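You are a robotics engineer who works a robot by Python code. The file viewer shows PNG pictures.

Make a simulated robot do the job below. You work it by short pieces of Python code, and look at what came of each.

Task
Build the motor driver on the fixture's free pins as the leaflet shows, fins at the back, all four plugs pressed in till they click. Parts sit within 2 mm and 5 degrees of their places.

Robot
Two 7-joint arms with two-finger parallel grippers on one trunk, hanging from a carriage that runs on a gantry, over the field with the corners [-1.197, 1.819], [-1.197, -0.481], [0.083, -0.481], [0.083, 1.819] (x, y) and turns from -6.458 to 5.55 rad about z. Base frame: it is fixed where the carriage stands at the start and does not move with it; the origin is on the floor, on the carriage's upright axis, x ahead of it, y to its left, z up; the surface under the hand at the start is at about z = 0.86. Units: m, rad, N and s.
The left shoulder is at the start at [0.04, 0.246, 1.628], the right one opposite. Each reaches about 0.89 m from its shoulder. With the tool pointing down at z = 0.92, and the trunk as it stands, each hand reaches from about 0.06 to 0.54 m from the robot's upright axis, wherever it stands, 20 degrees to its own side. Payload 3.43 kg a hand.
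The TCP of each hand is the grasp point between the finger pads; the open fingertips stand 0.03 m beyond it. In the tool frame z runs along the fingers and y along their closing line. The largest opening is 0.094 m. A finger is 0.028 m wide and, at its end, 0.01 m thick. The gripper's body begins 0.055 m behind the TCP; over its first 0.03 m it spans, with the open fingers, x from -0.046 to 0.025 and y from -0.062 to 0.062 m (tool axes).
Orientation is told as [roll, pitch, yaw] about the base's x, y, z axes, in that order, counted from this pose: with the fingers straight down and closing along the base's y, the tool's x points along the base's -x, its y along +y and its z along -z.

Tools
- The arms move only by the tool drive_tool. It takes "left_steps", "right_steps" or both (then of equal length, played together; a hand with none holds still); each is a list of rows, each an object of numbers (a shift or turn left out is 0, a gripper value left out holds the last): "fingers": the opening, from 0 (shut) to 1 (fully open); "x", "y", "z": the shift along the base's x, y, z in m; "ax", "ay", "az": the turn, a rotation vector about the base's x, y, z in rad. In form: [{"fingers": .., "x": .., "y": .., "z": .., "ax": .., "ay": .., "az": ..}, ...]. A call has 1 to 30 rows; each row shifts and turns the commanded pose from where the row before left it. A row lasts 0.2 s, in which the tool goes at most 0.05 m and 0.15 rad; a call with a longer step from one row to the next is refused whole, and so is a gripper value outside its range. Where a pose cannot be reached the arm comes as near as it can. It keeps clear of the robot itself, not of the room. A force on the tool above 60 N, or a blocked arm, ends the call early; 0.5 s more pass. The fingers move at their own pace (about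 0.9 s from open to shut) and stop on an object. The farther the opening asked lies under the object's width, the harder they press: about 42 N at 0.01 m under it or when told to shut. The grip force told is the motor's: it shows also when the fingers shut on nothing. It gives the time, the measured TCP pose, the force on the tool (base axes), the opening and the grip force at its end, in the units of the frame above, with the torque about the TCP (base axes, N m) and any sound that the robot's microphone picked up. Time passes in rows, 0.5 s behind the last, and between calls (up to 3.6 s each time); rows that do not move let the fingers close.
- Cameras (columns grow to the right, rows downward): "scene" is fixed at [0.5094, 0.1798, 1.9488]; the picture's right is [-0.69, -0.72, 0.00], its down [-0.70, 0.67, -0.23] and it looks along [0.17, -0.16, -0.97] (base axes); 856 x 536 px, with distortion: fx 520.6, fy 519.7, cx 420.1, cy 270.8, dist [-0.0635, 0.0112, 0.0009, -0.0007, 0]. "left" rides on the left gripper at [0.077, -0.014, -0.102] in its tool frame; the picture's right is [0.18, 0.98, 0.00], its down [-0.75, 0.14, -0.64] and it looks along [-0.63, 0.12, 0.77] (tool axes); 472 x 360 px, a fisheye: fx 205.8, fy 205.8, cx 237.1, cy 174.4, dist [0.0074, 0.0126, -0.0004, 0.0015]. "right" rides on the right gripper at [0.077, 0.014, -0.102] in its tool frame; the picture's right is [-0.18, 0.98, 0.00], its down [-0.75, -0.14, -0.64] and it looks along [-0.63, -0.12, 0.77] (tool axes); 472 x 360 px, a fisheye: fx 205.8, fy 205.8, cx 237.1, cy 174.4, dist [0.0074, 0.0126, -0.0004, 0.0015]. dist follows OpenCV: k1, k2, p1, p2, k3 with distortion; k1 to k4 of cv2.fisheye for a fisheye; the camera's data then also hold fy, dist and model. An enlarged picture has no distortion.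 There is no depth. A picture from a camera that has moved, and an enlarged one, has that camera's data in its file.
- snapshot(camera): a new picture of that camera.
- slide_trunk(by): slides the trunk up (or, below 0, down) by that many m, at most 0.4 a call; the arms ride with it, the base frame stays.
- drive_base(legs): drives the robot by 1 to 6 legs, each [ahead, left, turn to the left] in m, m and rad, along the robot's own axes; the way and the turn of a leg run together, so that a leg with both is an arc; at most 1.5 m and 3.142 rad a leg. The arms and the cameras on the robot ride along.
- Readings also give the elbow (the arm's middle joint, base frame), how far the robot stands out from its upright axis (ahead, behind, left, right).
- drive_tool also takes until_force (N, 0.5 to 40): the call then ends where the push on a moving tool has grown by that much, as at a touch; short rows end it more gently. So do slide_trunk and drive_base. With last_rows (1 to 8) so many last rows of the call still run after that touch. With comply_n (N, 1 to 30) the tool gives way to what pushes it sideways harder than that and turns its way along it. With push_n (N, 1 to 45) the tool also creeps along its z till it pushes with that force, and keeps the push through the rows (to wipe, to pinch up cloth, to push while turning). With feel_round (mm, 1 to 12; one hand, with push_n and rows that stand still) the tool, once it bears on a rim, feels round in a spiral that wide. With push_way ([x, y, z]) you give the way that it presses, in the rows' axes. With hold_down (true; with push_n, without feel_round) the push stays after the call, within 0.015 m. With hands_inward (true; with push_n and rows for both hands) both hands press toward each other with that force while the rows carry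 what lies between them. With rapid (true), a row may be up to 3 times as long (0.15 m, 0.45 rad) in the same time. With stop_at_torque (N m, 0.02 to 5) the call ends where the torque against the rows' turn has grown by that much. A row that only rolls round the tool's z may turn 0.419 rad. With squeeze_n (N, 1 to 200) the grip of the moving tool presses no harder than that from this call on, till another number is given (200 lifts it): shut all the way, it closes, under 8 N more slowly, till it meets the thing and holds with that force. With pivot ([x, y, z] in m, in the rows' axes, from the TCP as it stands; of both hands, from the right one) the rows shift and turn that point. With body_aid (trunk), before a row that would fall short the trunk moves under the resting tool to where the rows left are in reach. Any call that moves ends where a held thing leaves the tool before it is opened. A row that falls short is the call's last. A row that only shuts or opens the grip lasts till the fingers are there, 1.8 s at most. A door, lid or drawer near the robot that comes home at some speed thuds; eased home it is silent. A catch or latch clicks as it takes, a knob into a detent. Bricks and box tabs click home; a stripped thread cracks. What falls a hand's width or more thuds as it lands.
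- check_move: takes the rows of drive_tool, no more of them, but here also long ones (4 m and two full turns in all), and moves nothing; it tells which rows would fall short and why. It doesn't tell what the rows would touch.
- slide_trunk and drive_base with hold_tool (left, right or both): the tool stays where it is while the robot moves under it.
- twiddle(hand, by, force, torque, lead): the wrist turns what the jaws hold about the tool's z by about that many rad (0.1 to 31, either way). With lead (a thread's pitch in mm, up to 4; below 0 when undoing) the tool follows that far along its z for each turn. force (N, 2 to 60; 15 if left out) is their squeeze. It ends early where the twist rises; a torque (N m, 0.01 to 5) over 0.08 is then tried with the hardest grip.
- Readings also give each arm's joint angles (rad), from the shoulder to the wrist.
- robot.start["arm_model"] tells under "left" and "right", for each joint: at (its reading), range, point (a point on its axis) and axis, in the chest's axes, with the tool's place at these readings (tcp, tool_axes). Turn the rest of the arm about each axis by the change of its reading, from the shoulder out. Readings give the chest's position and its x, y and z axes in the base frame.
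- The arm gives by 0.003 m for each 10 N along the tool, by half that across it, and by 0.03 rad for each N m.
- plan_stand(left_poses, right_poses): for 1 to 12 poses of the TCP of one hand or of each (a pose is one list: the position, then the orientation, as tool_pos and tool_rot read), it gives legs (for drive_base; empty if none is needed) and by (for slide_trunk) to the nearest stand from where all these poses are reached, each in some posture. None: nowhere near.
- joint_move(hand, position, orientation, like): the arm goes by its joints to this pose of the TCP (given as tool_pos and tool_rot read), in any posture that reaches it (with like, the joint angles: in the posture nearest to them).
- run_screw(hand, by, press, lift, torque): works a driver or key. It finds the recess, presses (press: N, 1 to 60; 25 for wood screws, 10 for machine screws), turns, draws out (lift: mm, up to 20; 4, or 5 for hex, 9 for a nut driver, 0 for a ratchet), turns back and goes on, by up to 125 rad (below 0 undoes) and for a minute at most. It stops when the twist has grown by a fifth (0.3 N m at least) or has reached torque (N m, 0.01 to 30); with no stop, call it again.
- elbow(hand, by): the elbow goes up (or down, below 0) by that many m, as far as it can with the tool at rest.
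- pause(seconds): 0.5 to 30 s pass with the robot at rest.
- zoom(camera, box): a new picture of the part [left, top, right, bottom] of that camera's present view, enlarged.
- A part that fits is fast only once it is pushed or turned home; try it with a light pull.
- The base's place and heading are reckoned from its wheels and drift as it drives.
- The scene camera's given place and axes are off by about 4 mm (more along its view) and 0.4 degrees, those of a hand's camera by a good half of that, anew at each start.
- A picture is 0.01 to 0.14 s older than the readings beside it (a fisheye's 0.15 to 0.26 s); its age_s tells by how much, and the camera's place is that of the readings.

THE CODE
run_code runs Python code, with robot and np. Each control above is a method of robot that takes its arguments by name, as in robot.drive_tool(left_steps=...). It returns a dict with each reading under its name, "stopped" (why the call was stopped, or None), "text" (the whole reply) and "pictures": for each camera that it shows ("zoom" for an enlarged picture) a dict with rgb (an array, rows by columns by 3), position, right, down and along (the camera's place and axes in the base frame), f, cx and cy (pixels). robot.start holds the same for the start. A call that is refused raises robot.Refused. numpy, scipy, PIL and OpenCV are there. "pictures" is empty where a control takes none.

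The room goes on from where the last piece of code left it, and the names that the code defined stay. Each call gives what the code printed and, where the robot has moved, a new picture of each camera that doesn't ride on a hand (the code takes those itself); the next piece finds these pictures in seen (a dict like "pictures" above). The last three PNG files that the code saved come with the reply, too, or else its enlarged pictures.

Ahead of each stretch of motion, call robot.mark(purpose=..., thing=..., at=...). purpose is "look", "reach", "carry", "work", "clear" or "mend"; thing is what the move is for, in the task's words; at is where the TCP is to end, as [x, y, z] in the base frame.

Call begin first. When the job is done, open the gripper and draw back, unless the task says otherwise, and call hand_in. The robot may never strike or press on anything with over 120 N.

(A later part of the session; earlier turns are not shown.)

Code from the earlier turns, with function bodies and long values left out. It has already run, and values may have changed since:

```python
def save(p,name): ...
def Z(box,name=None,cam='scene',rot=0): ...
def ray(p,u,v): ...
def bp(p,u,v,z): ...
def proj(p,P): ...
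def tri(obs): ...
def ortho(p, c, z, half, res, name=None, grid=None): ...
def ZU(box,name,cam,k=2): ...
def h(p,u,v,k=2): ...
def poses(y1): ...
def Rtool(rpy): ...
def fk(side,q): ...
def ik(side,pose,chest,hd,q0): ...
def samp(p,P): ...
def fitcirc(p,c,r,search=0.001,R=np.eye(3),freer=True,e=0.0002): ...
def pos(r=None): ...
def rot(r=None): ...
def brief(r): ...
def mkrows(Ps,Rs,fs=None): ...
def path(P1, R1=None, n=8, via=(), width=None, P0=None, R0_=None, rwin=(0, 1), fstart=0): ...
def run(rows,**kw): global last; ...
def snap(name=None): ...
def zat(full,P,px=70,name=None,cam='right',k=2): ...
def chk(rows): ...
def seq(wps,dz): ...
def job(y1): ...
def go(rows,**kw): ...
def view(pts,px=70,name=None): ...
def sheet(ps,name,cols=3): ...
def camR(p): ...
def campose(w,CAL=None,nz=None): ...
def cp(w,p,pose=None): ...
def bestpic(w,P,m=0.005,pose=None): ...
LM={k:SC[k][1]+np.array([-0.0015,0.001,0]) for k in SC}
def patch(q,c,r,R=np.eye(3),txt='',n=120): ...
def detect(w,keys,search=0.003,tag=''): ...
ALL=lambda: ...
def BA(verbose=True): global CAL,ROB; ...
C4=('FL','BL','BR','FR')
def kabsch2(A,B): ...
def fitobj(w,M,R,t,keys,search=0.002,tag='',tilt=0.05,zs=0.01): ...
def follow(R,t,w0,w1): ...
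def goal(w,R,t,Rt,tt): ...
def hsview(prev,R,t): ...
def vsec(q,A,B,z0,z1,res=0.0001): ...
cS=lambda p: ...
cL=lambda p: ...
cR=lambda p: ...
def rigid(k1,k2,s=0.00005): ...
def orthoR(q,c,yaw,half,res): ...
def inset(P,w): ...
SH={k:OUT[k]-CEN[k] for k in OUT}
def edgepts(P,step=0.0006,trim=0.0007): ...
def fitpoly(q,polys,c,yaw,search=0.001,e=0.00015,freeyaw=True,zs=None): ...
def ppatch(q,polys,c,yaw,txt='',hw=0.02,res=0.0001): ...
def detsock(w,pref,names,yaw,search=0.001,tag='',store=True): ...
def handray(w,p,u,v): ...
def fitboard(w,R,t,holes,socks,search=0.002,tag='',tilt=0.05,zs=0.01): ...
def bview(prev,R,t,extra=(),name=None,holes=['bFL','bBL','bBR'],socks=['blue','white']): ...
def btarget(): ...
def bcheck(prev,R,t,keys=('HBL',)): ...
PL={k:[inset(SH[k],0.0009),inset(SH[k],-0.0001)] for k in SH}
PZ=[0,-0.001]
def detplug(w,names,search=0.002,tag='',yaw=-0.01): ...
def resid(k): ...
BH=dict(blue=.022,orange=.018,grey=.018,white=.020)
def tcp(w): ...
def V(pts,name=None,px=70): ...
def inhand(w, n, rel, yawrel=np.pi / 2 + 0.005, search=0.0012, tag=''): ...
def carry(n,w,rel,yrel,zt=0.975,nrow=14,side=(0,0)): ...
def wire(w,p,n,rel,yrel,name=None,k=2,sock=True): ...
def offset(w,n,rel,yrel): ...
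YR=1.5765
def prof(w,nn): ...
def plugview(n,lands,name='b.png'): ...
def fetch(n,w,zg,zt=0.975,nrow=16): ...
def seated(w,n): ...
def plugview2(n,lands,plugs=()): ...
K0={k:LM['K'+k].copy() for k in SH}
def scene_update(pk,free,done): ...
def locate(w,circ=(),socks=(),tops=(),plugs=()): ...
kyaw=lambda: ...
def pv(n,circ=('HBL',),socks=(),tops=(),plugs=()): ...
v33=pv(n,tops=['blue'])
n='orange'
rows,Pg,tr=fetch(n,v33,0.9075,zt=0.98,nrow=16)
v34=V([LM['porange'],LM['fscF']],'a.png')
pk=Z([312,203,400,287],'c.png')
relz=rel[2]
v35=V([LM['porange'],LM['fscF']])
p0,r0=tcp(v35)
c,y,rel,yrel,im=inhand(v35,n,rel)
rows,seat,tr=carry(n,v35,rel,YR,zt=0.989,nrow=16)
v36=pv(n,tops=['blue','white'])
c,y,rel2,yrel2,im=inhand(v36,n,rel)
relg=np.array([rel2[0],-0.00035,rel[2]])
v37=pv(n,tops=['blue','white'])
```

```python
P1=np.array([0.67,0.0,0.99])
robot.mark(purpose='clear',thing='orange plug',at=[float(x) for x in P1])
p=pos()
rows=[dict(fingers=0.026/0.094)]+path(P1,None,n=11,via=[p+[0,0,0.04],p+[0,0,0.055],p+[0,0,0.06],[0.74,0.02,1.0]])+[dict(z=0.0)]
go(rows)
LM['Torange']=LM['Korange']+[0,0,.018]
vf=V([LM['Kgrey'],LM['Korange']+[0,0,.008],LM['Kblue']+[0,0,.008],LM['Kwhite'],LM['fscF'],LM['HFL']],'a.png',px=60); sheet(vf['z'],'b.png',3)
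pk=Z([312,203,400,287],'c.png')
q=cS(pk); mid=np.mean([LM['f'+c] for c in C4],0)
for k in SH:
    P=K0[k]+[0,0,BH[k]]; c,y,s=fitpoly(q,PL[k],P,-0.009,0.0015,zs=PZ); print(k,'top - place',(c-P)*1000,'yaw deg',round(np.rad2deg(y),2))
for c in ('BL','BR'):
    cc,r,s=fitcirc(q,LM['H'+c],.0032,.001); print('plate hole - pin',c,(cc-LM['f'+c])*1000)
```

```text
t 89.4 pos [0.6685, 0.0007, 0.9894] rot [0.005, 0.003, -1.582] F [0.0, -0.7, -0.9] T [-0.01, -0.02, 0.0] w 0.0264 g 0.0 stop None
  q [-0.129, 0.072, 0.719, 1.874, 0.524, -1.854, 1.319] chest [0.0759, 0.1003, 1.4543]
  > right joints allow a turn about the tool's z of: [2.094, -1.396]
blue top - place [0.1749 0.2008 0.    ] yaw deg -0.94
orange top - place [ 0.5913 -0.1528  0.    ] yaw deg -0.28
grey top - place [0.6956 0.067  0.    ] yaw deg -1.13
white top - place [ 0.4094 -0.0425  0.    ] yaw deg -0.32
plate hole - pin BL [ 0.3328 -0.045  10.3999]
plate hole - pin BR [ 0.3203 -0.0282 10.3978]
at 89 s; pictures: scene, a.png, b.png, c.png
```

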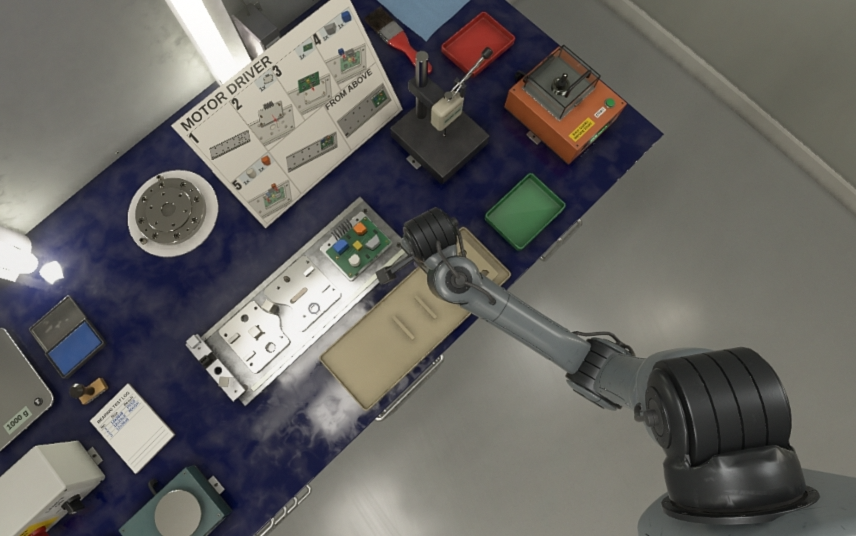

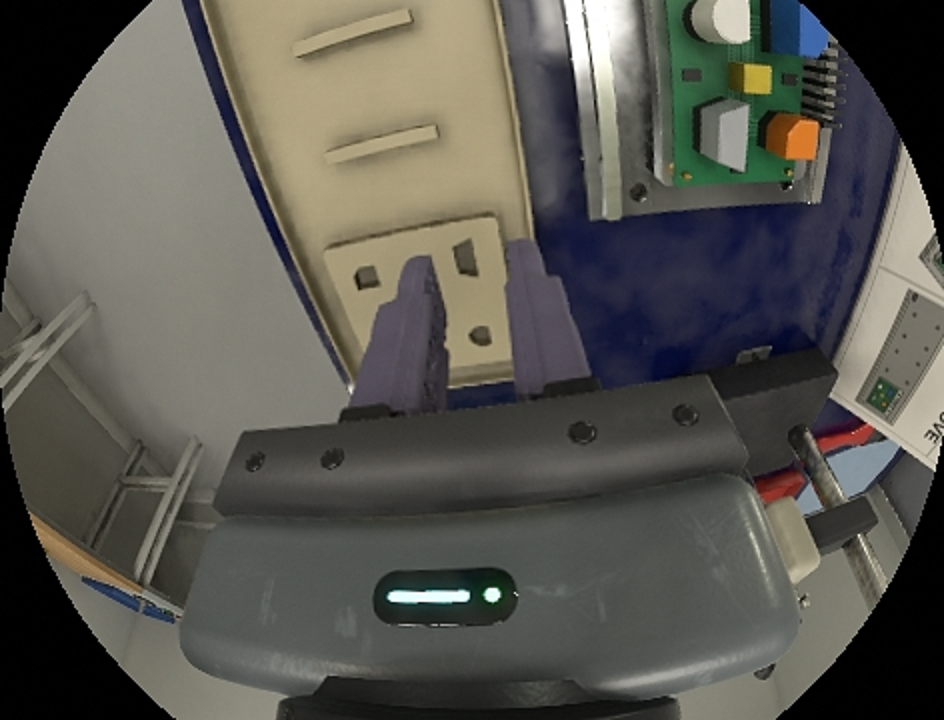

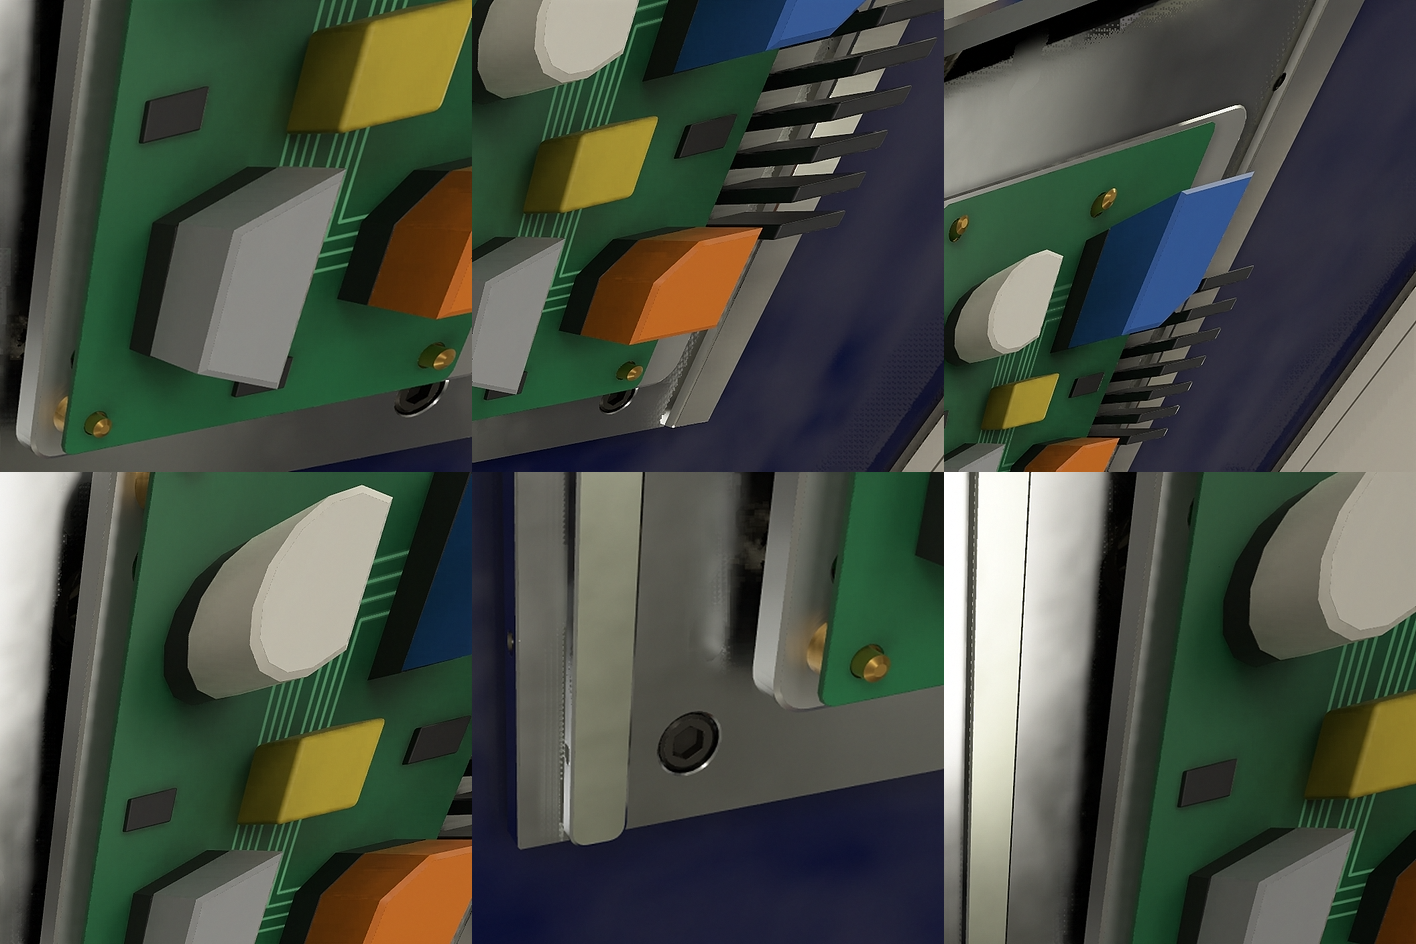

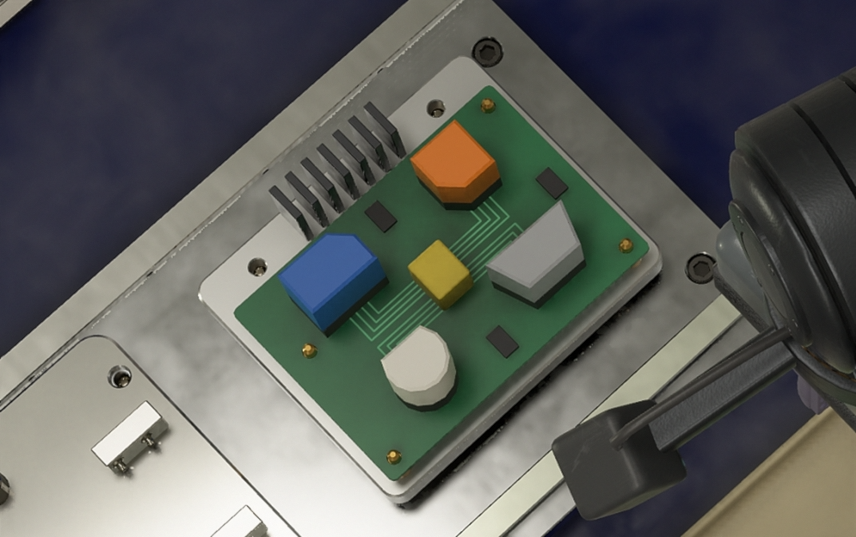

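```python
for k in SH:
    P=K0[k]+[0,0,BH[k]]; LM['T'+k]=fitpoly(q,PL[k],P,-0.009,0.0015,zs=PZ)[0]
locate(vf,['fscF'],tops=['grey','white'])
for k in SH:
    qq=bestpic(vf,LM['T'+k],0.008); c,y,s=fitpoly(qq,PL[k],LM['T'+k],-0.009,0.003,zs=PZ)
    P,e=tri([(q,*proj(q,LM['T'+k])[0]),(qq,*proj(qq,c)[0])]); print(k,'height over seated, mm',round((P[2]-K0[k][2]-BH[k])*1000,2),np.round(np.array(e)*1000,2))
```

```text
nz [ 0.0001  0.0004 -0.0008 -0.0007 -0.0001  0.0011] {'fscF': 0.2, 'Tgrey': 0.16, 'Twhite': 0.12}
blue height over seated, mm -0.0 [0.05 0.05]
orange height over seated, mm 0.14 [0.02 0.02]
grey height over seated, mm 0.38 [0.03 0.03]
white height over seated, mm 0.33 [0. 0.]
at 89 s; pictures: none, as the robot has not moved
```

Request:
hand_in()

```text
Handed in.
```

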